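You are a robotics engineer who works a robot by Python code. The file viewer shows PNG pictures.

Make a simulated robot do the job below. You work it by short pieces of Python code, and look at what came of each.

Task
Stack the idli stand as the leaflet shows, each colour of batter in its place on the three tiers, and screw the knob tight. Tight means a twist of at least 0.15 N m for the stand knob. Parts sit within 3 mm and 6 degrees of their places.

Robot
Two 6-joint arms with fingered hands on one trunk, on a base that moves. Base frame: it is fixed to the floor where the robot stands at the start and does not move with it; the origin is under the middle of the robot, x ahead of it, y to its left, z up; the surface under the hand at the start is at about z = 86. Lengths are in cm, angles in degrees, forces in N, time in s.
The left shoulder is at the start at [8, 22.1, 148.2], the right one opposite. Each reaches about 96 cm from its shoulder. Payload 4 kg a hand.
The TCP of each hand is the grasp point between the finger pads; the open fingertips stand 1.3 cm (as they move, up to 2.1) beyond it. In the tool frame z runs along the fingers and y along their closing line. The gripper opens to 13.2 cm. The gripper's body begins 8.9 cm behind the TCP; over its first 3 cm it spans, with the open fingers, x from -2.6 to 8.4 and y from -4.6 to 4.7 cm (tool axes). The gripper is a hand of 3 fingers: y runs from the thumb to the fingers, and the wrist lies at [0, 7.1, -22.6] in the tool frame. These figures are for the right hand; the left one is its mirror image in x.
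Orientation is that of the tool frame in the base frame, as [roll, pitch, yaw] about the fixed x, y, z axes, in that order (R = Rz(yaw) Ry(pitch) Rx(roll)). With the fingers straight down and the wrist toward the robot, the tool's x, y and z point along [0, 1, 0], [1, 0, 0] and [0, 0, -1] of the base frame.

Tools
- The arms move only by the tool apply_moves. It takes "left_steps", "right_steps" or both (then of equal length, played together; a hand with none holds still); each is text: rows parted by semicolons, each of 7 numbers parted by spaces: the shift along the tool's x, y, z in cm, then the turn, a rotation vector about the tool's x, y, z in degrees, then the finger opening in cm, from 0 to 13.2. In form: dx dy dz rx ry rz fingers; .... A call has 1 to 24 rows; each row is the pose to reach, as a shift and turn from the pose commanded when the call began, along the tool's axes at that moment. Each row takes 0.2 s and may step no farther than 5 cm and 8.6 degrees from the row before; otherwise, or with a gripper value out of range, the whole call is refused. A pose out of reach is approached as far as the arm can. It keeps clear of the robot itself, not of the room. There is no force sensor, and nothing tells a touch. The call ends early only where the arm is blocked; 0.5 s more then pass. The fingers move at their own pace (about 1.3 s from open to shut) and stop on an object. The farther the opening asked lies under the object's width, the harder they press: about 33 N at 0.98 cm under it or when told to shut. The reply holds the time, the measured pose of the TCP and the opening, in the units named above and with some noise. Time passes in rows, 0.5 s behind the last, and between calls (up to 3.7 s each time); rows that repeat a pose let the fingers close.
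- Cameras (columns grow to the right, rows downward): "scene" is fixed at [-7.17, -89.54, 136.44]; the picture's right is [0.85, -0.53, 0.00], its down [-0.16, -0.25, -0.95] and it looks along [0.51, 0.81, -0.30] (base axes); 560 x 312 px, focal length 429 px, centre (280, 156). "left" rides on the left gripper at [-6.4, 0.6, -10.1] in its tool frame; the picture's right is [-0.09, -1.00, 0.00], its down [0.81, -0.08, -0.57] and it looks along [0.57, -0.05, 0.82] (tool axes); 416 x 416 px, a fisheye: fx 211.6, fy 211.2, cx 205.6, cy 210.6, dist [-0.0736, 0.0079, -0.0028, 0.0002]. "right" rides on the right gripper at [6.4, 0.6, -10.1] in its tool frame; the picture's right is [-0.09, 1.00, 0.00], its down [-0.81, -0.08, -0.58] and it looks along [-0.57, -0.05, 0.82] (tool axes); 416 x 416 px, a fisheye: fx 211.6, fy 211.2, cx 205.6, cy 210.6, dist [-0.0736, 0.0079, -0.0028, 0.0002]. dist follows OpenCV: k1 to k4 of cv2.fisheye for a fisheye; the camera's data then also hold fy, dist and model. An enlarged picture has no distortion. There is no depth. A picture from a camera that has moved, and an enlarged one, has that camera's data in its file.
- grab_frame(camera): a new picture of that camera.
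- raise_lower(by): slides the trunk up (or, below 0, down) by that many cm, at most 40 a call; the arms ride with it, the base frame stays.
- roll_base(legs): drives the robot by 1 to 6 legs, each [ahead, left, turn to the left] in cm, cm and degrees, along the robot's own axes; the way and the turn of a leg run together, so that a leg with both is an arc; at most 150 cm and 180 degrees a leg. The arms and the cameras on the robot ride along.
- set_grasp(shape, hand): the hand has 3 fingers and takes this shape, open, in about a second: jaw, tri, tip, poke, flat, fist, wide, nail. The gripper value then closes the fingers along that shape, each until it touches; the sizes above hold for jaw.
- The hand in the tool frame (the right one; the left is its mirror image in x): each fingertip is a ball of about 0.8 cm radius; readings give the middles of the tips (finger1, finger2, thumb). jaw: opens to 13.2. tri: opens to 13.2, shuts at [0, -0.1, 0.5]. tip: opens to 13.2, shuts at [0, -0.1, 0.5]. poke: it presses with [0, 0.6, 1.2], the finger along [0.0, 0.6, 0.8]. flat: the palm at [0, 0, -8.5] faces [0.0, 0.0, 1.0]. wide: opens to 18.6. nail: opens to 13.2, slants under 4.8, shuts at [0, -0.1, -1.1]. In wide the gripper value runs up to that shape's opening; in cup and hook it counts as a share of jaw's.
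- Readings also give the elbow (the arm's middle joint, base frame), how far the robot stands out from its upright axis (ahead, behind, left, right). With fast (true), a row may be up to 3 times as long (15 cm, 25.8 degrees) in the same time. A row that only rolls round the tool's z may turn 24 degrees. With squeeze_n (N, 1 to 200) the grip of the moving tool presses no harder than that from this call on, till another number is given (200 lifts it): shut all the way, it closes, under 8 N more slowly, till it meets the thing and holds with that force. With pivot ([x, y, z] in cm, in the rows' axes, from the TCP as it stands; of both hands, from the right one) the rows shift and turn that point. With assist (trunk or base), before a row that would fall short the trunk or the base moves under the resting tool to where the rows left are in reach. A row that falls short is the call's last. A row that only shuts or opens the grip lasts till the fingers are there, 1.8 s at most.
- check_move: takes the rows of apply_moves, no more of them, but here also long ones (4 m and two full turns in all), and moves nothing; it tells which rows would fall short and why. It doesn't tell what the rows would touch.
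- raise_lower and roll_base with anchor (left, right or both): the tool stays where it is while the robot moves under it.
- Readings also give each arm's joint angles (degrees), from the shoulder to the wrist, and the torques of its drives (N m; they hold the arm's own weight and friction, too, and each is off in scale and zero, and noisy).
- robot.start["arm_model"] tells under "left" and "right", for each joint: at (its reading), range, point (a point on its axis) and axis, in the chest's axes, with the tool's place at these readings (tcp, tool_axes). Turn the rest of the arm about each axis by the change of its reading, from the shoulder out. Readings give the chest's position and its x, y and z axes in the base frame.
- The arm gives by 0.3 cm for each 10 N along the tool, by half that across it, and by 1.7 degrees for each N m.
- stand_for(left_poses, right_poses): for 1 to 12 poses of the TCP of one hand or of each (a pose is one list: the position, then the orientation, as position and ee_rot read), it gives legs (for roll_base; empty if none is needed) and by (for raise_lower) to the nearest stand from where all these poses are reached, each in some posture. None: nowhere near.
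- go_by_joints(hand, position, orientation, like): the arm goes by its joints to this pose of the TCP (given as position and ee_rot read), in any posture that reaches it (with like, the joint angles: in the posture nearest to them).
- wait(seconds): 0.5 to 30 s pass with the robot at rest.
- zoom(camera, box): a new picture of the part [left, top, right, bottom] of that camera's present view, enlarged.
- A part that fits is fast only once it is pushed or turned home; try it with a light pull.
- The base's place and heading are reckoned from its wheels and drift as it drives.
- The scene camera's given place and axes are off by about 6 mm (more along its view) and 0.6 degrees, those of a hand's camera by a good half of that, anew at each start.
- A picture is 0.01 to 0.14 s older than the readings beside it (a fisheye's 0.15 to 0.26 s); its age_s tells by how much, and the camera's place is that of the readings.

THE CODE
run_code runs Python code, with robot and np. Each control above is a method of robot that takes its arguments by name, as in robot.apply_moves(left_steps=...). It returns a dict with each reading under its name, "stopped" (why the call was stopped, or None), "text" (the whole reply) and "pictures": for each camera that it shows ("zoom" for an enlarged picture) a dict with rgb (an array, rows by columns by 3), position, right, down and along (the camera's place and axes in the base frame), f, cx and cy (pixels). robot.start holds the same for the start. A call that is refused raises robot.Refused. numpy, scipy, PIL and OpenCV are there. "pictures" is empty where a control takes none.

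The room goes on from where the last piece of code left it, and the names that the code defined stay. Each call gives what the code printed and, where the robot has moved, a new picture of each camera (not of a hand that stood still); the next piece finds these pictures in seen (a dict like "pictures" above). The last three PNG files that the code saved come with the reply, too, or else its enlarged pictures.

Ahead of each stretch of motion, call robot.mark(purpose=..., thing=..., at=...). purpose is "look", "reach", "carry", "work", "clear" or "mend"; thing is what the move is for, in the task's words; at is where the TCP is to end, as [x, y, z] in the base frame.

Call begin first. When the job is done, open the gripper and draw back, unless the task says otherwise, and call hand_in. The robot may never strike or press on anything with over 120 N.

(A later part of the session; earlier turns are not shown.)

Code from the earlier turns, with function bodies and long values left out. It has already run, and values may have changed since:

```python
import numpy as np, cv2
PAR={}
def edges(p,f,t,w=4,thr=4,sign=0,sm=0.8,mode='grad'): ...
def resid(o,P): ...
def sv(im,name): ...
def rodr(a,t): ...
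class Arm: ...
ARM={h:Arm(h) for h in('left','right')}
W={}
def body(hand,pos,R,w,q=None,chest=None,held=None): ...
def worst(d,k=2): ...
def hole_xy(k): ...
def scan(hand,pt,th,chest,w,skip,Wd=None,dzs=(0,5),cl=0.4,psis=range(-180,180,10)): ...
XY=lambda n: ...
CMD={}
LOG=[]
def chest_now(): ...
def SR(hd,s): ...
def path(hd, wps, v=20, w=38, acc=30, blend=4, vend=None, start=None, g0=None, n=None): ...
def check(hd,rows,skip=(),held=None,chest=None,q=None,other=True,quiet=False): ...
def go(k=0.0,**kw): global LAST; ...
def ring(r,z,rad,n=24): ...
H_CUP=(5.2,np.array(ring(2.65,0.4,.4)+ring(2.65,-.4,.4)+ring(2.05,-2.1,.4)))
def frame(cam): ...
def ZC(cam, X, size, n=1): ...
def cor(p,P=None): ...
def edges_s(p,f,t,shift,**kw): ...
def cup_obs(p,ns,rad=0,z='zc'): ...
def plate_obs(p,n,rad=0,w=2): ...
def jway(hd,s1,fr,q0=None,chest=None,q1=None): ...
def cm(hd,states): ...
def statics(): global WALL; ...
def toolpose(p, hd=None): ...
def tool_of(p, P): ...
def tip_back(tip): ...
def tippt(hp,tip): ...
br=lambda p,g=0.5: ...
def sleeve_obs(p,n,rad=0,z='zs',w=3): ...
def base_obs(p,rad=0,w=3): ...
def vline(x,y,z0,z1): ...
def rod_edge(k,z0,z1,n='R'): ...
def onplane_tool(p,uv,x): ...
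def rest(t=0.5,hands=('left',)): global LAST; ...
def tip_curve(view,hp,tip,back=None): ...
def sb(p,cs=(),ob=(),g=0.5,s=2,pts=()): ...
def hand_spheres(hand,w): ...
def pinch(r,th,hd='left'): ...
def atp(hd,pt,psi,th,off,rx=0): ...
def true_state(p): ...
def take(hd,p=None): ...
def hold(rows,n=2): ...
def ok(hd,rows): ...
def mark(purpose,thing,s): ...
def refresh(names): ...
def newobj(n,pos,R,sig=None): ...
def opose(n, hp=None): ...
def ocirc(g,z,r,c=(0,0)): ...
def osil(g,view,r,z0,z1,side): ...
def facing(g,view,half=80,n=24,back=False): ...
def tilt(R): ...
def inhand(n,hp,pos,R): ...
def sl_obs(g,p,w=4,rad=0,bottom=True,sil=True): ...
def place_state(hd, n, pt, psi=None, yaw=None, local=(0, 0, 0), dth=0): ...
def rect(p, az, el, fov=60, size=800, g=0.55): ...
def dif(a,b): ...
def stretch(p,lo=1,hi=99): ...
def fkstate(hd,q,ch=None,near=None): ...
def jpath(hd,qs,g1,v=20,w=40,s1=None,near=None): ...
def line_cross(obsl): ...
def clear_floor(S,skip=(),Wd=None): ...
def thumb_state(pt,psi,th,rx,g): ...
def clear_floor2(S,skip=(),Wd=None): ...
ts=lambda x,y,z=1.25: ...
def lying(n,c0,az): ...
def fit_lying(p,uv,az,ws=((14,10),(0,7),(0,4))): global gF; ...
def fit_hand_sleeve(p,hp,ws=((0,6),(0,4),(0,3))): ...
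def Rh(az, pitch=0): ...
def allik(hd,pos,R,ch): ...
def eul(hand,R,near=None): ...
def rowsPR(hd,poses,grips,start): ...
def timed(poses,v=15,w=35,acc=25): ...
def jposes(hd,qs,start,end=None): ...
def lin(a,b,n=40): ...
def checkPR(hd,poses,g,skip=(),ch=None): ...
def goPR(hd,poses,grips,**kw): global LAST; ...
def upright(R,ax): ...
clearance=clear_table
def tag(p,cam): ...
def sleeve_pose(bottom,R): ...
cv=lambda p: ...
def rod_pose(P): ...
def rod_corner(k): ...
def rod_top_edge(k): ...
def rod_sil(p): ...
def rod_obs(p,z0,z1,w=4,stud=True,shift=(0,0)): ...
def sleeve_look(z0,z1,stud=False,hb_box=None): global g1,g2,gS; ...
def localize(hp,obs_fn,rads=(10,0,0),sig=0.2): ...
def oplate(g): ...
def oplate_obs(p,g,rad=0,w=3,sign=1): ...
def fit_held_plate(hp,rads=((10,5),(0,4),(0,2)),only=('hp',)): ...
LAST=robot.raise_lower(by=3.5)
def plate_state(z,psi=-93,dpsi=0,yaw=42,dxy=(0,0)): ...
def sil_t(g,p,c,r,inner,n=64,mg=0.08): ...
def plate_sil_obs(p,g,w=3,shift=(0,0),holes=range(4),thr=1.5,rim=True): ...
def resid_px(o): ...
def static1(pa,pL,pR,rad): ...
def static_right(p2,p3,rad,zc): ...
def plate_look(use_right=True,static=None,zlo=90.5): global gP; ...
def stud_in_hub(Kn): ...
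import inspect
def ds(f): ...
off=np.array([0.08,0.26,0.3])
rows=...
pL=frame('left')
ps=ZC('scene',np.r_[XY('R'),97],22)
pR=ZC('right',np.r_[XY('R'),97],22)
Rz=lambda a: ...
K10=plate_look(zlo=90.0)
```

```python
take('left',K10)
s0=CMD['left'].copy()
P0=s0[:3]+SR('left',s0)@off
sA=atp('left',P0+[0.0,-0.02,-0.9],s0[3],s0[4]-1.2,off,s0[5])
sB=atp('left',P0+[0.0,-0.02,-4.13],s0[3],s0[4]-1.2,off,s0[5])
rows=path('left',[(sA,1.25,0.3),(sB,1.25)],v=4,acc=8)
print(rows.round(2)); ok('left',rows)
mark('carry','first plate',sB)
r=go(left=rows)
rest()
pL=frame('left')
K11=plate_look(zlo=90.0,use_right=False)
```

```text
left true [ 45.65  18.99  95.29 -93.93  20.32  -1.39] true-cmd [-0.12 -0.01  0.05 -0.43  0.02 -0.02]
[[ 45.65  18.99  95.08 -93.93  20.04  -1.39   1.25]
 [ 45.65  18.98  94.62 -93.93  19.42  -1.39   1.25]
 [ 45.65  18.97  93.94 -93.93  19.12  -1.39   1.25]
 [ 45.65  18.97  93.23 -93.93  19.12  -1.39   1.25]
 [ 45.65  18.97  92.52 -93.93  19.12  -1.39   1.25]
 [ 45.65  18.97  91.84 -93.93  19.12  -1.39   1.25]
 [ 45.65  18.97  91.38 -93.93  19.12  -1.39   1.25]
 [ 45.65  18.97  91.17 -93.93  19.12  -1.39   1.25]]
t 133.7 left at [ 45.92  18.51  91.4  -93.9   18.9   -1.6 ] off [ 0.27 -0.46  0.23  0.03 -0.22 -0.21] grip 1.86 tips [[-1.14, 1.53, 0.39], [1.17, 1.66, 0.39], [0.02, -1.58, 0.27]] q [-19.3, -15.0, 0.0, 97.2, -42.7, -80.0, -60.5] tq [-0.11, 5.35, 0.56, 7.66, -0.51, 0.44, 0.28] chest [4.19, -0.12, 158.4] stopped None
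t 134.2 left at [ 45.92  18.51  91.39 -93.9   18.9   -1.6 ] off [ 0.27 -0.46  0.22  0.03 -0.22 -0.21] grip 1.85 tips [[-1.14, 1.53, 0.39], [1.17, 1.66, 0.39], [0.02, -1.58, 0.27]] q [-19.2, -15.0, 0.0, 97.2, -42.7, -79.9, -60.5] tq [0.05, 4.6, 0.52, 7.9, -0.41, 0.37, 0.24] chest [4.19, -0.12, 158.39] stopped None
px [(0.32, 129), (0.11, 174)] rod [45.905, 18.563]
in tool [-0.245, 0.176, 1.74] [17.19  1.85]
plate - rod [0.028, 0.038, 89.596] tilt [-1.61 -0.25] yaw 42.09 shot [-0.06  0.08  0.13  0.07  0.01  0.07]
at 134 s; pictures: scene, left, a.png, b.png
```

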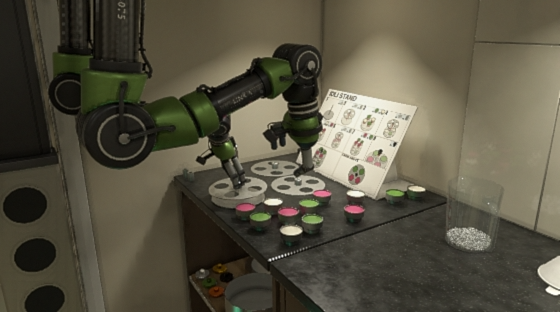

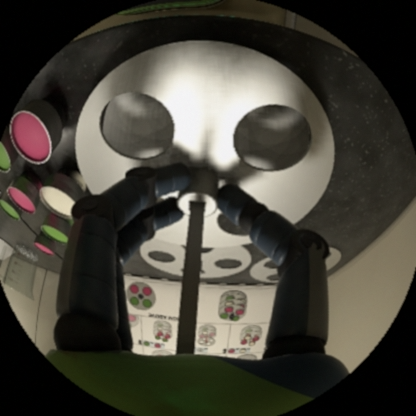

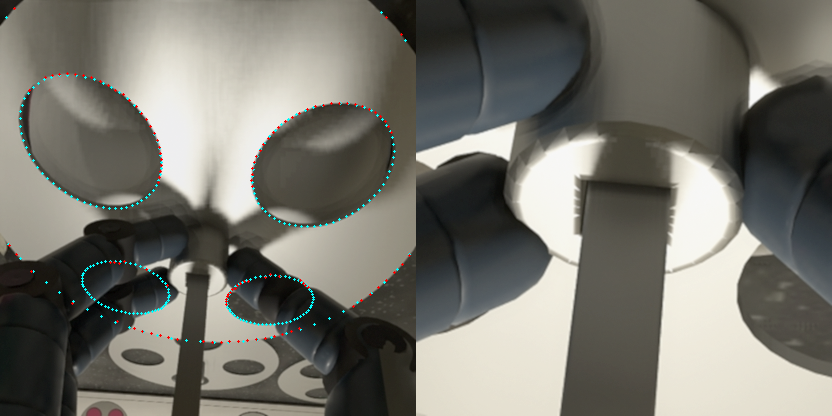

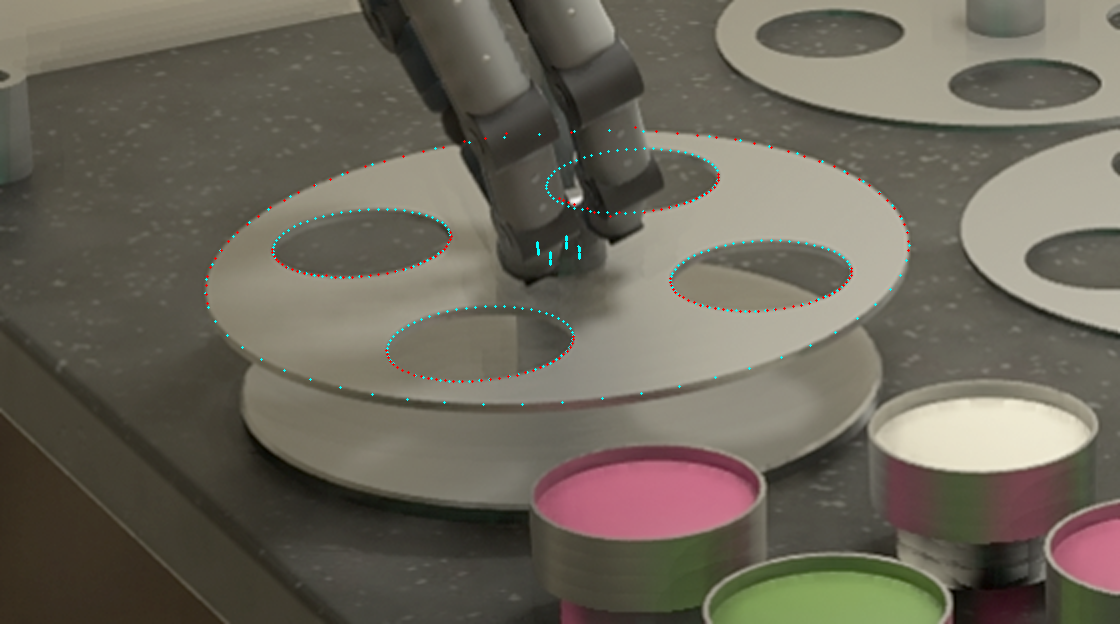

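```python
for n in ['scan','chest_now','check','body','hand_spheres','arm_spheres','clearance','jway','jpath','joints','path','timed']:
    print(n,':',ds(globals()[n]),'\n')
print(chest_now(), H_CUP)
print(ARM['right'].__dict__.keys()); print([m for m in dir(Arm) if not m.startswith('_')])
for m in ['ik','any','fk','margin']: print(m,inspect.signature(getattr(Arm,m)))
print({k:v for k,v in robot.start['arm_model']['right'].items() if k!='joints'} if isinstance(robot.start['arm_model']['right'],dict) else robot.start['arm_model']['right'])
```

```text
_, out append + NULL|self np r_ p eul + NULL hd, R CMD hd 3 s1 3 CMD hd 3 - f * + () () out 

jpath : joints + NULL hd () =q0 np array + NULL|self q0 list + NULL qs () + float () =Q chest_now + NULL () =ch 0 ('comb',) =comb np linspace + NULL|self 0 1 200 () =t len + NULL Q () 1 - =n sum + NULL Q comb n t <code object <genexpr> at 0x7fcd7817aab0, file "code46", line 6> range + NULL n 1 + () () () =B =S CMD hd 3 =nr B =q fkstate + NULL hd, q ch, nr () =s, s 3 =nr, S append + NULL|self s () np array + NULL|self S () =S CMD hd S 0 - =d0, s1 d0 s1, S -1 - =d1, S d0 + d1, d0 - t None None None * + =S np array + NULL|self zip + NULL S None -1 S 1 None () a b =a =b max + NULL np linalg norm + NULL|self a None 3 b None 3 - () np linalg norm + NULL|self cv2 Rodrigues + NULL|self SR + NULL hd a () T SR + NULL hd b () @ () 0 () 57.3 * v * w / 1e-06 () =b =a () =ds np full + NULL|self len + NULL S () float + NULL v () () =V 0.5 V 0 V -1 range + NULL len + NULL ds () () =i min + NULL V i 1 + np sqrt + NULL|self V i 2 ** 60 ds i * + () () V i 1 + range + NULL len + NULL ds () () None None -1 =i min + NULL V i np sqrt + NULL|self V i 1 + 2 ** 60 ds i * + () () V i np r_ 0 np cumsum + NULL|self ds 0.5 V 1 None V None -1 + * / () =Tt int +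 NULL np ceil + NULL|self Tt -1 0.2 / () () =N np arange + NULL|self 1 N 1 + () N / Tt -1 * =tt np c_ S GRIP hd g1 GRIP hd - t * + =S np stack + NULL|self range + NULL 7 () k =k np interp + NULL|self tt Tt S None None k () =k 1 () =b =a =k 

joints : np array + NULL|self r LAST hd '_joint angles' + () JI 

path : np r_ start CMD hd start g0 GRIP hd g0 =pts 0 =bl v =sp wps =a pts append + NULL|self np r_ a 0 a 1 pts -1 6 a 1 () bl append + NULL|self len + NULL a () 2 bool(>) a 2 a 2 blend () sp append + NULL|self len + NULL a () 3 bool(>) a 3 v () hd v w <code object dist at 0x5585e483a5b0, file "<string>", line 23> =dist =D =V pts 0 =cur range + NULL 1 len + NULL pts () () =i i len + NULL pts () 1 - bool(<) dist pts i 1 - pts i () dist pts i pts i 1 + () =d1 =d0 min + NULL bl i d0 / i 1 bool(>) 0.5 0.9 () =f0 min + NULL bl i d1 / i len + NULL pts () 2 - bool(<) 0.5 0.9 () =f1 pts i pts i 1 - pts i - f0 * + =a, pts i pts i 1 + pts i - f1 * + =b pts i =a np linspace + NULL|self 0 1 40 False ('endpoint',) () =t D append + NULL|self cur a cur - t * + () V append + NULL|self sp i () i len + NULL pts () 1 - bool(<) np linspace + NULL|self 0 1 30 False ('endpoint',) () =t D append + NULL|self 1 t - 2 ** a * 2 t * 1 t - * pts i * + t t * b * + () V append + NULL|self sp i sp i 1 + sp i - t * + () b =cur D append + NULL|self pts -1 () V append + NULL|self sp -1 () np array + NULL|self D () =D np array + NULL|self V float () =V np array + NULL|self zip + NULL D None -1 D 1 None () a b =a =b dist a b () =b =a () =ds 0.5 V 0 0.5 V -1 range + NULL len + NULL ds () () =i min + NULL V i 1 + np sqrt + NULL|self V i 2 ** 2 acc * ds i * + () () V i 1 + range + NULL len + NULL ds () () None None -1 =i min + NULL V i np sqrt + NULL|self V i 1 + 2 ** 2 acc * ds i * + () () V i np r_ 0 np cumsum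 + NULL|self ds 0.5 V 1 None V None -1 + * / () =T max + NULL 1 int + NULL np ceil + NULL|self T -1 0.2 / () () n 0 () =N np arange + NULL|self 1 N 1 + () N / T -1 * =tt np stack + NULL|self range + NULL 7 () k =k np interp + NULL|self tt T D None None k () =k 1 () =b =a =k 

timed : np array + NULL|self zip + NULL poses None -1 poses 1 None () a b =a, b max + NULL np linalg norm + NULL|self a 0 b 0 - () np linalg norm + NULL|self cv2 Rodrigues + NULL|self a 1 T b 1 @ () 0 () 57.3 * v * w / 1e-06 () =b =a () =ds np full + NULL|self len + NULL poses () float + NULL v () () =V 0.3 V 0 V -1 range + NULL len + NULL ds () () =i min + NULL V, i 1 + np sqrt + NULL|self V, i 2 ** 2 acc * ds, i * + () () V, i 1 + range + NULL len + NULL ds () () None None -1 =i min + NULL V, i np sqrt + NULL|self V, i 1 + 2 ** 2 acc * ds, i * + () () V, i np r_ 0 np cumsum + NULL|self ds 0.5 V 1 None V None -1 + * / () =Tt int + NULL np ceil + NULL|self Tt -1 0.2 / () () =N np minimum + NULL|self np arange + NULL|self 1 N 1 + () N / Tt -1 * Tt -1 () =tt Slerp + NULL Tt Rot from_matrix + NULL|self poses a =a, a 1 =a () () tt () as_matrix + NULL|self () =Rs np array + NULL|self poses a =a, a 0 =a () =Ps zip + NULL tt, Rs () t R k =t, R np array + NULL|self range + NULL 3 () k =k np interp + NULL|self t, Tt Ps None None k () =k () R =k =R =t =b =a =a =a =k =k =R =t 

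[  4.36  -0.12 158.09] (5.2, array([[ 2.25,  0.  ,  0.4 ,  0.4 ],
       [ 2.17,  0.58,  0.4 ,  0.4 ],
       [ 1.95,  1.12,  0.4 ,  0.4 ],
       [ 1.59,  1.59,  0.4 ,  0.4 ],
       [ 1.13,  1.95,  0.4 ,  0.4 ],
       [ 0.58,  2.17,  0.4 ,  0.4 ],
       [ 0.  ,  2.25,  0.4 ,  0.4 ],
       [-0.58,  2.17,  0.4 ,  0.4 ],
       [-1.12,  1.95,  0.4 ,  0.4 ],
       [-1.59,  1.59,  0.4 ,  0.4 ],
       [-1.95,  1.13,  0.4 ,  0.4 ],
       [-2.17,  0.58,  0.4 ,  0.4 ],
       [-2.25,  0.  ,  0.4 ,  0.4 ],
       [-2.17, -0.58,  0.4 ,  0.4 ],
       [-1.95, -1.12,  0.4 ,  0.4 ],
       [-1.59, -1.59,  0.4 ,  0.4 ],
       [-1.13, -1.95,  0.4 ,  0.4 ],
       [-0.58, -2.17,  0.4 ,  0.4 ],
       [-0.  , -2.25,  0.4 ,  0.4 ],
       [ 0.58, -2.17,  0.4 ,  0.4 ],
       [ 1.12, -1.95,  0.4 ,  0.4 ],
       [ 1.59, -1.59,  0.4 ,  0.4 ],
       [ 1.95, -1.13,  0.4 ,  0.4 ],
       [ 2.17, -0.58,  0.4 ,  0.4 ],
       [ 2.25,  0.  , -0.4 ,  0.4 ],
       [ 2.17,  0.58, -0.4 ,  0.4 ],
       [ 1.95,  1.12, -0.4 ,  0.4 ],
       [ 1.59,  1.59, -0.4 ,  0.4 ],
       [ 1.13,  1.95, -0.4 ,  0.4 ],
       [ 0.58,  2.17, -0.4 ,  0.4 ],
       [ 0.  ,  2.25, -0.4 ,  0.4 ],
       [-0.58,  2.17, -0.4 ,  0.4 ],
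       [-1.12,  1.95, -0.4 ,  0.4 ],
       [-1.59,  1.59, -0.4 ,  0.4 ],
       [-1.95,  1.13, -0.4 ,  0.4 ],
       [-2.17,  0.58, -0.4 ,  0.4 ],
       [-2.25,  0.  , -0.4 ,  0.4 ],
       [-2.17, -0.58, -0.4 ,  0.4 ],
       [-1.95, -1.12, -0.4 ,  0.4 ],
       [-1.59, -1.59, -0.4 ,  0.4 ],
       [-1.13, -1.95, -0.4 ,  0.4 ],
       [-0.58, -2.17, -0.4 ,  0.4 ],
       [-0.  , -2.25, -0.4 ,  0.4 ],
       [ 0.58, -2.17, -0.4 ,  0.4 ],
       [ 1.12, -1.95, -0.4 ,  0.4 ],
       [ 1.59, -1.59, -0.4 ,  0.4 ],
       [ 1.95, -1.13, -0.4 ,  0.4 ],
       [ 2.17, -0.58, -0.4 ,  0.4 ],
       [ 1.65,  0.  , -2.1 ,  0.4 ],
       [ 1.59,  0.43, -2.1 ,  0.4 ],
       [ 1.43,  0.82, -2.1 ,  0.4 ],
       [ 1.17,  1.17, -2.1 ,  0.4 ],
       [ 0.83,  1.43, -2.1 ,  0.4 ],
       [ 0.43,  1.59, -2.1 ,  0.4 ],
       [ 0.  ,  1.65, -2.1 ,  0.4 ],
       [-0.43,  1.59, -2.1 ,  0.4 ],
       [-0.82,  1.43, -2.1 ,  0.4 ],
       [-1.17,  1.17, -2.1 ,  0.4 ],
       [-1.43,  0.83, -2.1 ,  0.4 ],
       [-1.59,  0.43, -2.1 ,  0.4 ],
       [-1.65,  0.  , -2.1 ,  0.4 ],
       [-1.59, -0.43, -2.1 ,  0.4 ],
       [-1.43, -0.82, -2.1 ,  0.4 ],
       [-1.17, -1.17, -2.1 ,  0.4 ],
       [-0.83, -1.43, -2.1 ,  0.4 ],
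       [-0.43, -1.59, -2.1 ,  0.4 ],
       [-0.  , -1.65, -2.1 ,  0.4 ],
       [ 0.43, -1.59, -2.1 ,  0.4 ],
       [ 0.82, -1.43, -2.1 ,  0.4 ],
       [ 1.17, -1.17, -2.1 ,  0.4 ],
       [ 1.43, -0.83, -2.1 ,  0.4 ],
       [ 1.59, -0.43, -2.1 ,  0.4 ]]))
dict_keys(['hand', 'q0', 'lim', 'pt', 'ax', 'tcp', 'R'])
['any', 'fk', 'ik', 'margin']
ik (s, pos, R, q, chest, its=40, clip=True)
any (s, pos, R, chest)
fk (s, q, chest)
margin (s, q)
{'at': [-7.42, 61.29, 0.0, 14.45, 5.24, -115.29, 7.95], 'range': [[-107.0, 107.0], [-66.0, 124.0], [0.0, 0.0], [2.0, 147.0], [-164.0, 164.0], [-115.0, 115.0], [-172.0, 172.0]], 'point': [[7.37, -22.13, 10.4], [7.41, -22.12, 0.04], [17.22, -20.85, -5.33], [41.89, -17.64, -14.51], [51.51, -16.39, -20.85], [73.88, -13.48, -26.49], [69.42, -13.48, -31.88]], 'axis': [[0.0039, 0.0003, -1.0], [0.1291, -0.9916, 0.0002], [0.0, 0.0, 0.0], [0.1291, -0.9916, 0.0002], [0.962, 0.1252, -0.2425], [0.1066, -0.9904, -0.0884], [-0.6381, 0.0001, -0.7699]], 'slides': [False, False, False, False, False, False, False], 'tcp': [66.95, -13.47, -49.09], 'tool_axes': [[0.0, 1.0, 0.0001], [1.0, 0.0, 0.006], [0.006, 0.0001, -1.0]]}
at 134 s; pictures: none, as the robot has not moved
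```

```python
for n in ['scan','chest_now','check','body','hand_spheres','arm_spheres','clearance','jway','worst','fkstate']:
    print(n,':',ds(globals()[n]),'\n')
print(hand_spheres('right',5.8).round(1).tolist())
```

```text
scan : =l psis =psi Rg + NULL hand, psi th () =R True =ok dzs =dz np array + NULL|self pt () 0.7 R None None 2 * - 0 0 dz + =pos ARM hand any + NULL|self pos, R chest () =q q ARM hand margin + NULL|self q () min + NULL|self () 2 bool(<) False =ok min + NULL clearance + NULL body + NULL hand, pos R, w q chest () skip, Wd ('skip', 'Wd') () values + NULL|self () () cl bool(<) False =ok ok l append + NULL|self psi () rng + NULL l () 

chest_now : np array + NULL|self LAST 'chest position' () (0.17, 0, -0.3) + 

check : chest chest_now + NULL () chest =chest q joints + NULL hd () q =q 1000000000.0 =wm =wc 0 =we None =wj 0 =dq hd 'right' bool(==) 'left' 'right' =od other True body + NULL od CMD od None 3 SR + NULL od CMD od () GRIP od joints + NULL od () chest_now + NULL () () other =So np array + NULL|self zip + NULL rows None -1 rows 1 None () p0 p1 a =p0 =p1 p0, p0 p1 + 2 / =a a =a =p1 =p0 rows -1 + () =rr enumerate + NULL rr () =i =s SR + NULL hd s () =R ARM hd ik + NULL|self s None 3 R q, chest False ('clip',) () =q1 =e max + NULL we e () =we i max + NULL dq np abs + NULL|self q1 q - () max + NULL|self () 2 * () =dq q1 =q ARM hd margin + NULL|self q () =m m min + NULL|self () wm bool(<) m min + NULL|self () =wm i 2 / 'j%d' JI m argmin + NULL|self () 1 + % =wj body + NULL hd s None 3 R max + NULL s 6 held held 0 0 () q, chest () =S clearance + NULL S skip () =c So So False np linalg norm + NULL|self S None None None None 3 So None None None None 3 - -1 ('axis',) () S None None None 3 - So None None None 3 - min + NULL|self () c 'arm' held held 1 np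 r_ s None 3 0.7 R None None 2 * + 0 + =Hs clearance + NULL Hs tuple + NULL skip () ('table',) + () items + NULL|self () =k =vv vv c 'held-' k + So So False np linalg norm + NULL|self Hs None None None None 3 So None None None None 3 - -1 ('axis',) () Hs None None None 3 - So None None None 3 - min + NULL|self () c 'held-arm' c items + NULL|self () =k =vv k wc vv wc k 0 bool(<) round + NULL float + NULL vv () 2 () i 2 / wc k quiet print + NULL hd len + NULL rows () 'rows; ik err %.2f; joint margin %.1f' we, wm % wj 'dq/row %.0f' dq % 'q' q round + NULL|self 0 () sorted + NULL wc items + NULL|self () <code object <lambda> at 0x7fcd78183ad0, file "<string>", line 63> ('key',) () None 5 () q, we wm, wc =a =p1 =p0 

body : hand_spheres + NULL hand, w () =H np c_ pos, H None None None 3 R T @ + H None None 3 =S q np r_ S arm_spheres + NULL hand, q chest () =S S 

hand_spheres : hand 'right' bool(==) 1 -1 =m =S, w 3.72 - 9.48 / =f f <code object <lambda> at 0x7fcd781ad790, file "<string>", line 4> =L 0 f bool(<) 1 bool(<) 1.4 f * 1 f - * 0 =bow L (2.72, 0.5) (7.4, 0.5) () L (4.1, -1.3) (7.26, -1.4) () bow 0.5 * 0 + L (5.07, -4.6) (6.06, -5) () bow 0 + np array + NULL|self (2.9, -9.0) () =F L (-2.84, 0.45) (-7.55, 0.4) () L (-3.6, -2) (-6.94, -1.95) () bow 0.5 * 0 - L (-5.3, -4.6) (-5.95, -5.17) () bow 0 - np array + NULL|self (-3.57, -8.4) () =Th 1.2 F (0.85, 1.0, 1.1, 1.0) -1.2 F (0.85, 1.0, 1.1, 1.0) 0 Th (0.93, 0.95, 1.15, 1.05) =x, ch =rr range + NULL 3 () =i (0, 0.3333333333333333, 0.6666666666666666) =t, S append + NULL|self x ch, i ch, i 1 + ch, i - t * + t 0 bool(==) rr, i min + NULL rr, i rr, i 1 + () () (-1.4, 0, 1.4) =x (-3.3, -1.65, 0, 1.65, 3.3) =y (-10.2, -12.5) =z, S append + NULL|self x, y z 1.35 () (6.9, 0.6, -10.9, 1.8) (5, 0.6, -11.8, 1.1) (3.6, 0.6, -12, 1.0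) (-2.9, 2, -11, 0.9) (-2.9, 2, -12.8, 0.9) (0, 1.3, -15.6, 3.2) (0, 3.2, -17.9, 3.6) (0, 5, -20, 3.9) =c, S append + NULL|self m, c 0 * c 1 None () np array + NULL|self S () 

arm_spheres : ARM hand fk + NULL|self q, chest () =p, R =pts, axs =S pts 1 pts 2 pts 4 =wr, el =sh (0.4, 0.55, 0.7, 0.85) =t, S append + NULL|self sh, el sh - t * + 4.8 () (-2.5, 2.5) =s, S append + NULL|self el, s axs 2 * + 5.8 () S append + NULL|self wr, s axs 4 * + 4.3 () pts 3 =f0 (0, 0.2, 0.4, 0.6, 0.8) =t, S append + NULL|self f0, wr f0 - t * + t 0.1 bool(<) 4.6 3.9 () np array + NULL|self S () 

clearance : Wd W Wd =Wd S None None None 3 S None None 3 =P =r =out Wd items + NULL|self () =n, cs n, skip min + NULL P r <code object <genexpr> at 0x7fcd77998160, file "<string>", line 45> cs () () out, n 48.6 0.012 P None None 0 36 - * - P None None 1 - r - min + NULL|self () out 'lwall' 98.1 P None None 0 - r - min + NULL|self () out 'bwall' 'table' skip sd_box + NULL P np array + NULL|self 75.5 0 ZT0 10 - () np eye + NULL|self 3 () np array + NULL|self (40, 200, 10) () () r - min + NULL|self () out 'table' sd_box + NULL P np array + NULL|self (87, 15.9, 99.3) () _RL np array + NULL|self (0.25, 21.3, 15.3) () () r - min + NULL|self () out 'leaflet' sd_box + NULL P np array + NULL|self (89, 15.9, 86.1) () np eye + NULL|self 3 () np array + NULL|self (9.3, 21.3, 0.25) () () r - min + NULL|self () out 'leafback' out 

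jway : chest chest_now + NULL () chest =chest, q0 joints + NULL hd () q0 =q0 q1 ARM hd any + NULL|self s1 None 3 SR + NULL hd, s1 () chest () q1 =q1 =out fr =f ARM hd fk + NULL|self q0, q1 q0 - f * + chest () =p, R =_, out append + NULL|self np r_ p eul + NULL hd, R CMD hd 3 s1 3 CMD hd 3 - f * + () () out 

worst : sorted + NULL d items + NULL|self () <code object <lambda> at 0x7fcd78183d70, file "<string>", line 55> ('key',) () None k n v =n, v n round + NULL float + NULL v () 2 () =v =n =v =n 

fkstate : ARM hd fk + NULL|self np array + NULL|self q float () ch chest_now + NULL () ch () =p, R =_ np r_ p eul + NULL hd, R near CMD hd 3 () near () 

[[1.2, 3.7, 0.5, 0.8], [1.2, 4.1, -0.1, 0.8], [1.2, 4.5, -0.7, 0.8], [1.2, 4.9, -1.3, 1.0], [1.2, 5.1, -2.4, 1.0], [1.2, 5.3, -3.6, 1.0], [1.2, 5.5, -4.7, 1.1], [1.2, 4.7, -6.1, 1.0], [1.2, 3.8, -7.6, 1.0], [-1.2, 3.7, 0.5, 0.8], [-1.2, 4.1, -0.1, 0.8], [-1.2, 4.5, -0.7, 0.8], [-1.2, 4.9, -1.3, 1.0], [-1.2, 5.1, -2.4, 1.0], [-1.2, 5.3, -3.6, 1.0], [-1.2, 5.5, -4.7, 1.1], [-1.2, 4.7, -6.1, 1.0], [-1.2, 3.8, -7.6, 1.0], [0.0, -3.9, 0.4, 0.9], [0.0, -4.1, -0.4, 0.9], [0.0, -4.3, -1.2, 0.9], [0.0, -4.5, -2.0, 1.0], [0.0, -4.9, -2.9, 1.0], [0.0, -5.3, -3.8, 1.0], [0.0, -5.7, -4.7, 1.2], [0.0, -5.0, -6.0, 1.0], [0.0, -4.3, -7.2, 1.0], [-1.4, -3.3, -10.2, 1.4], [-1.4, -3.3, -12.5, 1.4], [-1.4, -1.6, -10.2, 1.4], [-1.4, -1.6, -12.5, 1.4], [-1.4, 0.0, -10.2, 1.4], [-1.4, 0.0, -12.5, 1.4], [-1.4, 1.6, -10.2, 1.4], [-1.4, 1.6, -12.5, 1.4], [-1.4, 3.3, -10.2, 1.4], [-1.4, 3.3, -12.5, 1.4], [0.0, -3.3, -10.2, 1.4], [0.0, -3.3, -12.5, 1.4], [0.0, -1.6, -10.2, 1.4], [0.0, -1.6, -12.5, 1.4], [0.0, 0.0, -10.2, 1.4], [0.0, 0.0, -12.5, 1.4], [0.0, 1.6, -10.2, 1.4], [0.0, 1.6, -12.5, 1.4], [0.0, 3.3, -10.2, 1.4], [0.0, 3.3, -12.5, 1.4], [1.4, -3.3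, -10.2, 1.4], [1.4, -3.3, -12.5, 1.4], [1.4, -1.6, -10.2, 1.4], [1.4, -1.6, -12.5, 1.4], [1.4, 0.0, -10.2, 1.4], [1.4, 0.0, -12.5, 1.4], [1.4, 1.6, -10.2, 1.4], [1.4, 1.6, -12.5, 1.4], [1.4, 3.3, -10.2, 1.4], [1.4, 3.3, -12.5, 1.4], [6.9, 0.6, -10.9, 1.8], [5.0, 0.6, -11.8, 1.1], [3.6, 0.6, -12.0, 1.0], [-2.9, 2.0, -11.0, 0.9], [-2.9, 2.0, -12.8, 0.9], [0.0, 1.3, -15.6, 3.2], [0.0, 3.2, -17.9, 3.6], [0.0, 5.0, -20.0, 3.9]]
at 134 s; pictures: none, as the robot has not moved
```

```python
RX,RY=XY('R')
W['P1']=[(RX,RY,8.72,89.28,89.48),(RX,RY,1.2,89.28,91.4)]
ch0=chest_now()
def chz(z): return np.r_[ch0[:2],z-0.3]
PS=list(range(90,231,10))
for z in (158,150,145,140,135,130,125):
    print('trunk',z)
    for n,ths in (('g4',(0,10)),('c4',(10,15,20,25)),('g1',(0,)),('g2',(0,)),('g3',(0,)),('c3',(0,))):
        print('   ',n,[(th,scan('right',np.r_[XY(n),88.45],th,chz(z),6.2,(n,'g4'),dzs=(0,4),psis=PS)) for th in ths])
    for k,ths in (('BL',(0,10,20)),('BR',(0,10,20)),('FR',(0,10,20))):
        print('   ',k,[(th,scan('right',np.r_[hole_xy(k),90.45],th,chz(z),6.0,('P1',),dzs=(0,4),psis=PS)) for th in ths])
```

```text
trunk 158
    g4 [(0, '-'), (10, '-')]
    c4 [(10, '-'), (15, '-'), (20, '-'), (25, '-')]
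    g1 [(0, '140..150 190..200 230..230')]
    g2 [(0, '90..150 230..230')]
    g3 [(0, '160..160 230..230')]
    c3 [(0, '-')]
    BL [(0, '160..170'), (10, '-'), (20, '-')]
    BR [(0, '180..210'), (10, '170..210 230..230'), (20, '170..200 230..230')]
    FR [(0, '100..180'), (10, '100..200'), (20, '90..200')]
trunk 150
    g4 [(0, '-'), (10, '-')]
    c4 [(10, '-'), (15, '-'), (20, '-'), (25, '-')]
    g1 [(0, '140..150 190..200 230..230')]
    g2 [(0, '90..150 230..230')]
    g3 [(0, '160..160 230..230')]
    c3 [(0, '130..190 210..230')]
    BL [(0, '110..110 160..170'), (10, '-'), (20, '-')]
    BR [(0, '180..210'), (10, '170..210'), (20, '170..210 230..230')]
    FR [(0, '130..180'), (10, '120..200'), (20, '110..200')]
trunk 145
    g4 [(0, '-'), (10, '150..150')]
    c4 [(10, '-'), (15, '-'), (20, '-'), (25, '-')]
    g1 [(0, '140..150 190..200 230..230')]
    g2 [(0, '110..150 230..230')]
    g3 [(0, '160..160 230..230')]
    c3 [(0, '110..180 210..230')]
    BL [(0, '160..170'), (10, '-'), (20, '-')]
    BR [(0, '180..210'), (10, '170..210'), (20, '170..210')]
    FR [(0, '140..180'), (10, '130..200'), (20, '120..200')]
trunk 140
    g4 [(0, '150..150 200..210'), (10, '150..150 200..200')]
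    c4 [(10, '-'), (15, '-'), (20, '-'), (25, '-')]
    g1 [(0, '140..150 190..200 230..230')]
    g2 [(0, '120..150 230..230')]
    g3 [(0, '160..160 230..230')]
    c3 [(0, '90..180 210..230')]
    BL [(0, '160..170'), (10, '-'), (20, '-')]
    BR [(0, '180..210'), (10, '170..210'), (20, '170..210')]
    FR [(0, '150..180'), (10, '140..200'), (20, '130..200')]
trunk 135
    g4 [(0, '150..150 200..210'), (10, '150..150 200..210')]
    c4 [(10, '-'), (15, '-'), (20, '-'), (25, '130..140')]
    g1 [(0, '150..150 190..200 230..230')]
    g2 [(0, '130..150 230..230')]
    g3 [(0, '160..160 230..230')]
    c3 [(0, '90..180 210..230')]
    BL [(0, '160..170'), (10, '-'), (20, '-')]
    BR [(0, '180..210'), (10, '170..210'), (20, '170..210')]
    FR [(0, '160..180'), (10, '150..200'), (20, '140..200')]
trunk 130
    g4 [(0, '150..150 200..210'), (10, '150..150 200..210')]
    c4 [(10, '-'), (15, '-'), (20, '140..160'), (25, '130..160')]
    g1 [(0, '190..200 230..230')]
    g2 [(0, '140..150 230..230')]
    g3 [(0, '160..160 230..230')]
    c3 [(0, '100..180 210..230')]
    BL [(0, '160..170'), (10, '-'), (20, '-')]
    BR [(0, '180..210'), (10, '170..210'), (20, '170..210')]
    FR [(0, '170..180'), (10, '160..200'), (20, '150..200')]
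trunk 125
    g4 [(0, '150..150 200..210'), (10, '150..150 210..210')]
    c4 [(10, '-'), (15, '140..170'), (20, '140..170'), (25, '130..170')]
    g1 [(0, '190..190 230..230')]
    g2 [(0, '150..150 230..230')]
    g3 [(0, '160..160 230..230')]
    c3 [(0, '110..180 210..230')]
    BL [(0, '160..170'), (10, '-'), (20, '-')]
    BR [(0, '180..210'), (10, '170..210'), (20, '170..220')]
    FR [(0, '-'), (10, '180..200'), (20, '160..200')]
at 134 s; pictures: none, as the robot has not moved
```

```python
for z in (126,122,118,114):
    print('trunk',z)
    print('   c4',[(th,scan('right',np.r_[XY('c4'),88.45],th,chz(z),6.2,('c4','g4'),dzs=(0,4),psis=PS)) for th in (5,8,11,14)])
    print('   g4',[(th,scan('right',np.r_[XY('g4'),88.45],th,chz(z),6.0,('g4',),dzs=(0,4),psis=range(130,220,5))) for th in (0,)])
    for k,ths in (('BL',(0,)),('BR',(0,12))):
        print('   ',k,[(th,scan('right',np.r_[hole_xy(k),90.45],th,chz(z),6.0,('P1',),dzs=(0,4),psis=range(130,230,5))) for th in ths])
print(ds(tip_curve)); print(ds(tippt)); print(ds(tip_back)); print(ds(tool_of)); print(ds(cor)); print(ds(edges)); print(ds(sb))
print({k:round(v,3) for k,v in PAR.items() if k.startswith(('left_','right_','rtip','rthumb','od3'))})
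```

```text
trunk 126
   c4 [(5, '-'), (8, '-'), (11, '-'), (14, '140..160')]
   g4 [(0, '150..155 200..210')]
    BL [(0, '160..175')]
    BR [(0, '175..210'), (12, '165..215')]
trunk 122
   c4 [(5, '-'), (8, '-'), (11, '140..170'), (14, '140..170')]
   g4 [(0, '150..155 205..210')]
    BL [(0, '165..175')]
    BR [(0, '175..205'), (12, '165..215')]
trunk 118
   c4 [(5, '170..170'), (8, '150..170'), (11, '140..170'), (14, '140..170')]
   g4 [(0, '150..155 205..210')]
    BL [(0, '175..175')]
    BR [(0, '195..195'), (12, '-')]
trunk 114
   c4 [(5, '160..170'), (8, '150..170'), (11, '140..170'), (14, '140..170')]
   g4 [(0, '150..155 205..210')]
    BL [(0, '-')]
    BR [(0, '-'), (12, '-')]
np array + NULL|self tip float () =tip tip 1 0 bool(<) 'rthumb' 'rtip' =rn np array + NULL|self 0 np sign + NULL|self tip 1 () np interp + NULL|self abs + NULL tip 1 () (1, 2.8, 7.4) 1.0 tip 1 0 bool(>) 0.7 0.35 -0.1 () * -1.0 () =back back hp rn tip view <code object f at 0x5585e4b3d880, file "code29", line 6> =f f
hp tip <code object f at 0x7fcd78143990, file "code26", line 28> =f f
0 np sign + NULL|self tip 1 () np interp + NULL|self abs + NULL tip 1 () (1, 2.8, 7.4) (1.6, 1.1, 0.0) () * -1
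p 'cam' =c range + NULL 3 () i =i, c '_p' i =i range + NULL 3 () i =i, c '_r' i =i + k =k, k 0.0 =k =Z0 P Z0 <code object V at 0x7fcd781ff5a0, file "<string>", line 5> 'V' () =V cor + NULL p, V () () =q np array + NULL|self q 'right' q 'down' q 'along' () T CAMT c 1 T @ =Rt q 'position' Rt CAMT c 0 @ - Rt =i =i =k
P PAR P =P p 'cam' =c, p 'R0' =R np array + NULL|self p 'position' float () =pos np array + NULL|self range + NULL 3 () i =i, P c '_p' i =i () =dp np array + NULL|self range + NULL 3 () i =i, P c '_r' i =i () =dr p 'shot' p 'shot' =s, dp np array + NULL|self range + NULL 3 () i =i, P s '_p' i =i () + =dp, dr np array + NULL|self range + NULL 3 () i =i, P s '_r' i =i () + =dr s FR FR s =f rodr + NULL np array + NULL|self (0, 0, 1.0) () np radians + NULL|self P, f 'a' + () () =Q, Q R @ =R, Q pos @ P, f 'x' + P, f 'y' + 0 + =pos R cv2 Rodrigues + NULL|self np radians + NULL|self dr () () 0 @ =R2 dict + NULL p () =q, pos R, dp @ + q 'position' R2 T q 'right' q 'down' q 'along' q =i =i =i =i
cor + NULL p () =q np asarray t float () =t proj + NULL q, f PAR t () () =uv proj + NULL q, f PAR t 0.001 + () () uv - =d, d np linalg norm + NULL|self d 1 True ('axis', 'keepdims') () /= =d np stack d None None 1 d None None 0 1 () =n uv mean + NULL|self 0 () =cen f __dict__ get + NULL|self 'closed' True () proj + NULL q, f PAR np linspace 0 2 np pi * 24 False ('endpoint',) () () () mean + NULL|self 0 () =c0 np median uv, c0 - n * sum + NULL|self 1 () () 0 bool(<) n =n p 'rgb' shape None 2 =H, W f PAR t () q 'position' - q 'along' @ 0.5 > =front uv None None 0 w 2 + > uv None None 0 W, w - 3 - < & uv None None 1 w 2 + > & uv None None 1 H, w - 3 - < & front & =ok ok sum + NULL|self () 0 bool(==) t ok uv ok n ok d ok =t, uv =n, d np arange w 1.5 - w 1.51 + 0.25 () =s 0 =prof (-1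, 0, 1) =o uv None None None s None None None None n None None None * + o d None None None * + =pts prof np stack range + NULL 3 () c =c map_coordinates + NULL p 'rgb' Ellipsis c astype + NULL|self float () pts (Ellipsis, 1) pts (Ellipsis, 0) 1 'nearest' ('order', 'mode') () =c -1 () 3 / + =prof gaussian_filter1d + NULL prof sm 4 * 1 1 ('axis', 'order') () 4 * =g mode 'ridge' bool(==) gaussian_filter1d + NULL prof sm 4 * 1 2 ('axis', 'order') () mean + NULL|self -1 () 16 * sign 1 * =m sign g mean + NULL|self -1 () sign * =m np linalg norm + NULL|self g -1 ('axis',) () 1.73 / =m m None None 6 -6 =mm mm argmax + NULL|self 1 () =i i 0 > i mm shape 1 1 - < & mm max + NULL|self 1 () thr > & =good i 6 + =i np arange len + NULL i () () =k m k i 1 - m k i m k i 1 + =c =b =a s i 0.125 a c - * np where np abs a 2 b * - c + () 1e-09 > a 2 b * - c + 1e-09 () / + =off good sum + NULL|self () 3 bool(<) dict + NULL p, f t good uv off None None None n * + good n good 0.5 ('p', 'f', 't', 'uv', 'n', 'sig') () =c
br + NULL p, g () =q show + NULL q, cs ob o =o, o o get + NULL|self 'p' () p dict + NULL o, q ('p',) () =o s, pts () =o
{'left_p0': np.float64(0.134), 'left_r0': np.float64(-0.184), 'left_p1': np.float64(-0.046), 'left_r1': np.float64(0.184), 'left_p2': np.float64(0.147), 'left_r2': np.float64(-0.109), 'right_p0': np.float64(0.302), 'right_r0': np.float64(-0.164), 'right_p1': np.float64(-0.102), 'right_r1': np.float64(0.162), 'right_p2': np.float64(-0.176), 'right_r2': np.float64(0.259), 'rtip': np.float64(0.844), 'rthumb': np.float64(0.928), 'od3x': np.float64(-0.212), 'od3y': np.float64(0.164), 'od3a': np.float64(0.279)}
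at 134 s; pictures: none, as the robot has not moved
```

```python
hpR=frame('right')
tipsR=np.mean([np.array(r_['right_fingertips']) for r_ in LOG[-6:]],0); print(tipsR, [r_['right_fingertips'] for r_ in LOG[-3:]])
ims=[]
pos,Rt=tool_of(hpR,PAR)
for tp in tipsR:
    X=pos+Rt@tp
    z=ZC('right',X,40)
    f=tip_curve(z,hpR,tp)
    o=edges(z,f,np.linspace(-1.9,1.9,24),w=6,thr=2)
    print(None if o is None else np.round(resid(o,PAR)*o['sig'],1))
    ims.append(sb(z,[f],[o] if o is not None else [],g=0.6,s=1))
sv(np.hstack(ims),'a.png'); sv(sb(hpR,g=0.6,s=2),'b.png')
```

```text
[[ 1.16  3.93  0.5 ]
 [-1.25  4.04  0.47]
 [ 0.01 -4.04  0.35]] [[[1.16, 3.93, 0.5], [-1.25, 4.04, 0.47], [0.01, -4.04, 0.35]], [[1.16, 3.93, 0.5], [-1.25, 4.04, 0.47], [0.01, -4.04, 0.35]], [[1.16, 3.93, 0.5], [-1.25, 4.04, 0.47], [0.01, -4.04, 0.35]]]
[ 2.3  5.7 -2.7  4.8  4.   4.8  2.3  0.1 -1.6  3.3  3.3  4.2  5.4  1.5 -5.3 -5.4  5.8]
[ 2.9  0.9 -0.3 -4.   5.2 -3.8 -3.8 -4.7 -1.8 -4.2 -4.5 -3.2 -1.7  2.  -2.6]
[-0.4 -5.1 -1.1 -3.5 -3.6 -5.2  1.3 -4.5  5.   5.7 -5.8  3.4  2.6]
at 134 s; pictures: a.png, b.png
```

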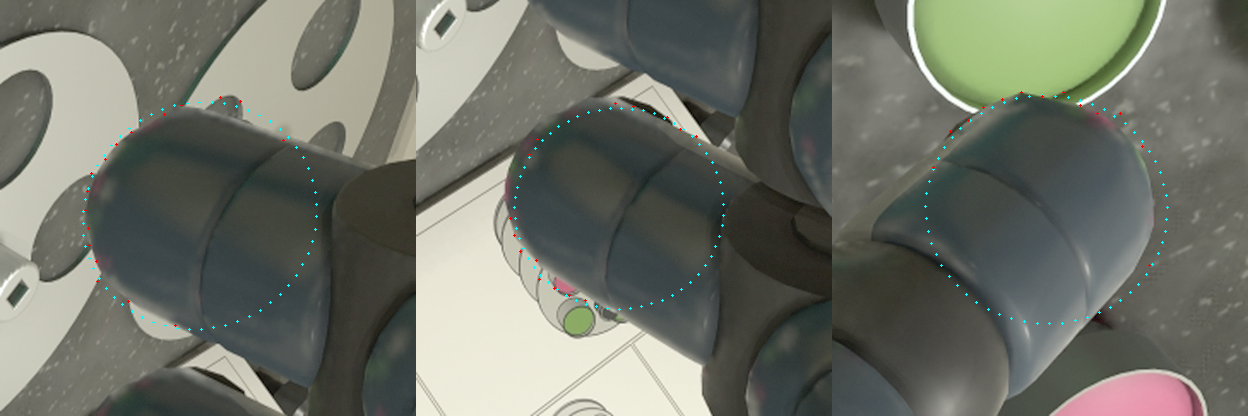

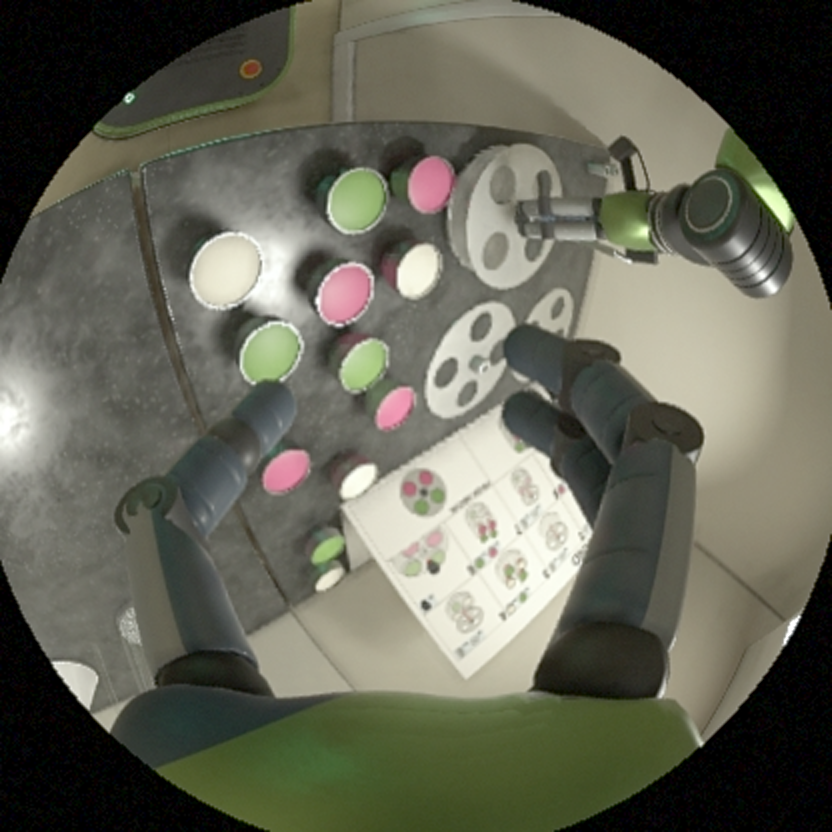

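```python
def cup_off(hd,th=0):
    # cup axis point (at grip height) in the tool frame
    return pinch(2.62,th,hd)
print(cup_off('right'),cup_off('left'))
def opts(hd,pt,th,z,w,skip,psis,dzs=(0,2,4),k=2):
    for psi in psis:
        cl={};mm=1e9
        for dz in dzs:
            s=atp(hd,np.array(pt)+[0,0,dz],psi,th,cup_off(hd,th)); R=SR(hd,s)
            q=ARM[hd].any(s[:3],R,chz(z))
            if q is None: mm=None;break
            m=ARM[hd].margin(q); mm=min(mm,m.min())
            for n,v in clearance(body(hd,s[:3],R,w,q,chz(z)),skip).items(): cl[n]=min(cl.get(n,99),v)
        print('  ',psi,None if mm is None else (round(mm,1),q.round(0).tolist(),worst(cl,k)))
print('g4');opts('right',np.r_[XY('g4'),88.5],0,136,6.0,('g4','table'),range(110,215,10))
print('BL');opts('right',np.r_[hole_xy('BL'),90.4],0,136,5.9,('P1','table'),range(150,185,5))
print('c4');opts('right',np.r_[XY('c4'),88.5],12,122,6.2,('g4','c4','table'),range(130,185,10))
```

```text
[0.02 0.11 0.49] [0.02 0.08 0.49]
g4
   110 None
   120 None
   130 None
   140 (np.float64(22.5), [-15.0, 56.0, 37.0, -34.0, -70.0, -120.0], [('leaflet', 0.05), ('c4', 1.22)])
   150 (np.float64(31.8), [-14.0, 53.0, 43.0, -29.0, -67.0, -131.0], [('leaflet', 0.6), ('c4', 0.63)])
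   160 (np.float64(29.1), [-13.0, 50.0, 47.0, -23.0, -64.0, -143.0], [('c4', 0.21), ('leaflet', 1.24)])
   170 (np.float64(17.2), [-12.0, 49.0, 50.0, -16.0, -62.0, -155.0], [('c4', 0.02), ('leaflet', 1.9)])
   180 (np.float64(4.9), [-11.0, 48.0, 51.0, -8.0, -60.0, -167.0], [('c4', 0.1), ('leaflet', 1.43)])
   190 (np.float64(-7.7), [-10.0, 48.0, 52.0, -0.0, -60.0, -180.0], [('c4', 0.45), ('leaflet', 0.96)])
   200 (np.float64(4.3), [-9.0, 48.0, 51.0, 8.0, -60.0, 168.0], [('leaflet', 0.67), ('c4', 0.98)])
   210 (np.float64(16.6), [-8.0, 49.0, 50.0, 16.0, -62.0, 155.0], [('leaflet', 0.46), ('c4', 1.64)])
BL
   150 (np.float64(9.5), [-56.0, 35.0, 78.0, -42.0, -106.0, -108.0], [('rod', -0.21), ('sl', 2.56)])
   155 (np.float64(12.0), [-56.0, 34.0, 80.0, -41.0, -103.0, -112.0], [('rod', 0.22), ('sl', 2.25)])
   160 (np.float64(14.5), [-56.0, 33.0, 82.0, -39.0, -101.0, -116.0], [('rod', 0.66), ('sl', 1.93)])
   165 (np.float64(16.9), [-56.0, 32.0, 83.0, -38.0, -98.0, -121.0], [('rod', 1.09), ('sl', 1.63)])
   170 (np.float64(19.2), [-56.0, 31.0, 85.0, -36.0, -96.0, -125.0], [('rod', 0.87), ('sl', 1.34)])
   175 (np.float64(21.5), [-55.0, 31.0, 86.0, -34.0, -94.0, -129.0], [('rod', 0.61), ('sl', 1.06)])
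   180 (np.float64(23.6), [-55.0, 30.0, 87.0, -32.0, -91.0, -133.0], [('rod', 0.37), ('sl', 0.82)])
c4
   130 None
   140 (np.float64(19.9), [-10.0, 71.0, 29.0, -25.0, -66.0, -122.0], [('leaflet', 0.5), ('leafback', 2.16)])
   150 (np.float64(23.8), [-9.0, 69.0, 31.0, -18.0, -63.0, -134.0], [('leaflet', 1.27), ('bwall', 2.3)])
   160 (np.float64(23.5), [-8.0, 70.0, 31.0, -10.0, -61.0, -146.0], [('bwall', 1.7), ('leaflet', 1.96)])
   170 (np.float64(13.4), [-7.0, 71.0, 28.0, -2.0, -58.0, -159.0], [('bwall', 1.26), ('leaflet', 2.68)])
   180 None
at 134 s; pictures: none, as the robot has not moved
```

```python
take('left',K11); take('right')
s0=CMD['left'].copy(); R0=SR('left',s0)
sA=s0.copy(); sA[:3]-=R0[:,2]*3+np.array([1.0,0,0])
sB=np.r_[36,22.5,99.5,-108,17,0]
sP=np.r_[24,31,101,-130,10,0]
rowsL=np.r_[[np.r_[s0,3.2]],path('left',[(sA,4.0,1.5,10),(sB,5.0,4),(sP,5.9)],v=20,g0=3.2)]
print(rowsL.round(1)); check('left',rowsL,skip=('P1','sl','base'))
cm('left',rowsL[1::2,:6])
sG=atp('right',np.r_[XY('g4'),88.5+25],150,0,cup_off('right'))
rowsR=path('right',[(sG,5.9)],v=20)
print(len(rowsR)); check('right',rowsR)
cm('right',rowsR[1::2,:6])
```

```text
left true [ 45.62  18.84  91.32 -93.66  18.78  -1.57] true-cmd [-0.03 -0.13  0.15  0.27 -0.35 -0.18]
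right true [ 42.89 -13.2  108.03  89.81  10.29 -39.71] true-cmd [-0.11 -0.02 -0.11  0.07 -0.02  0.18]
[[  45.6   18.8   91.3  -93.7   18.8   -1.6    3.2]
 [  45.3   18.9   91.8  -93.7   18.8   -1.6    3.3]
 [  44.4   18.9   93.1  -93.7   18.8   -1.6    3.7]
 [  42.6   19.5   94.9  -95.6   18.5   -1.4    4.1]
 [  39.9   20.7   96.8 -100.7   17.9   -0.8    4.5]
 [  37.    22.1   98.6 -106.1   17.1   -0.3    4.8]
 [  34.    24.    99.7 -111.7   15.8   -0.     5.1]
 [  30.9   26.1  100.1 -117.3   14.1    0.     5.4]
 [  28.    28.1  100.5 -122.6   12.3    0.     5.6]
 [  25.8   29.7  100.8 -126.6   11.1    0.     5.8]
 [  24.5   30.6  100.9 -129.1   10.3    0.     5.9]
 [  24.    31.   101.  -130.    10.     0.     5.9]]
left 12 rows; ik err 0.01; joint margin -14.6 (11.0, 'j7') dq/row 32 q [  54.  -49.  133.   14.  -45. -187.] [('rod', (0.48, 0.0)), ('table', (3.61, 0.0)), ('p1', (6.68, 0.0)), ('c1', (8.11, 0.0)), ('lwall', (10.9, 11.0))]
14
right 14 rows; ik err 0.01; joint margin 8.9 (3.0, 'j6') dq/row 10 q [ -14.   53.   40.  -30.  -65. -130.] [('leaflet', (8.68, 13.0)), ('bwall', (9.58, 13.0)), ('c2', (14.93, 0.0)), ('g3', (16.15, 1.5)), ('glass', (16.37, 8.5))]
at 134 s; pictures: scene
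```

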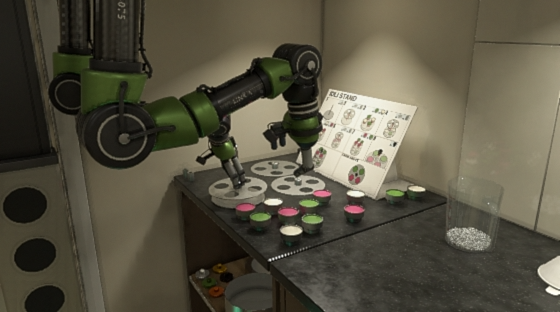

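```python
sB=np.r_[37,21,98.5,-97,14,0]
for sP in (np.r_[27,27.5,101,-100,0,0],np.r_[27,27,99,-110,0,0]):
    rowsL=np.r_[[np.r_[s0,3.2]],path('left',[(sA,4.0,1.5,10),(sB,5.0,4),(sP,5.9)],v=18,g0=3.2)]
    check('left',rowsL,skip=('P1','sl','base'))
    print(cm('left',rowsL[1::2,:6]))
    q=ARM['left'].any(sP[:3],SR('left',sP),chest_now())
    for dz in (10,20,30,36):
        print(dz,worst(clearance(body('left',sP[:3]-[0,0,dz],SR('left',sP),5.9,q,chest_now()-[0,0,dz])),2), body('left',sP[:3],SR('left',sP),5.9,q,chest_now())[:,[0,3]].sum(1).max().round(1))
print(cm('right',rowsR[1::2,:6]))
```

```text
left 11 rows; ik err 0.01; joint margin 17.0 (10.0, 'j4') dq/row 6 q [ -6. -38. 130. -40. -89. -94.] [('rod', (0.48, 0.0)), ('table', (3.61, 0.0)), ('p1', (6.68, 0.0)), ('c1', (8.11, 0.0)), ('A', (11.8, 0.0))]
every row is in reach
10 [('table', 8.09), ('P1', 9.53)] 30.4
20 [('table', 6.36), ('P1', 8.35)] 30.4
30 [('table', 5.09), ('P1', 7.53)] 30.4
36 [('table', 5.09), ('P1', 7.35)] 30.4
left 11 rows; ik err 0.01; joint margin 19.8 (10.0, 'j4') dq/row 8 q [ -7. -40. 127. -40. -80. -98.] [('rod', (0.48, 0.0)), ('table', (3.61, 0.0)), ('p1', (6.68, 0.0)), ('c1', (8.11, 0.0)), ('A', (11.8, 0.0))]
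every row is in reach
10 [('table', 6.65), ('P1', 10.05)] 30.8
20 [('table', 5.4), ('P1', 8.15)] 30.8
30 [('table', 4.71), ('P1', 8.33)] 30.8
36 [('table', 4.71), ('P1', 8.5)] 30.8
every row is in reach
at 134 s; pictures: scene
```

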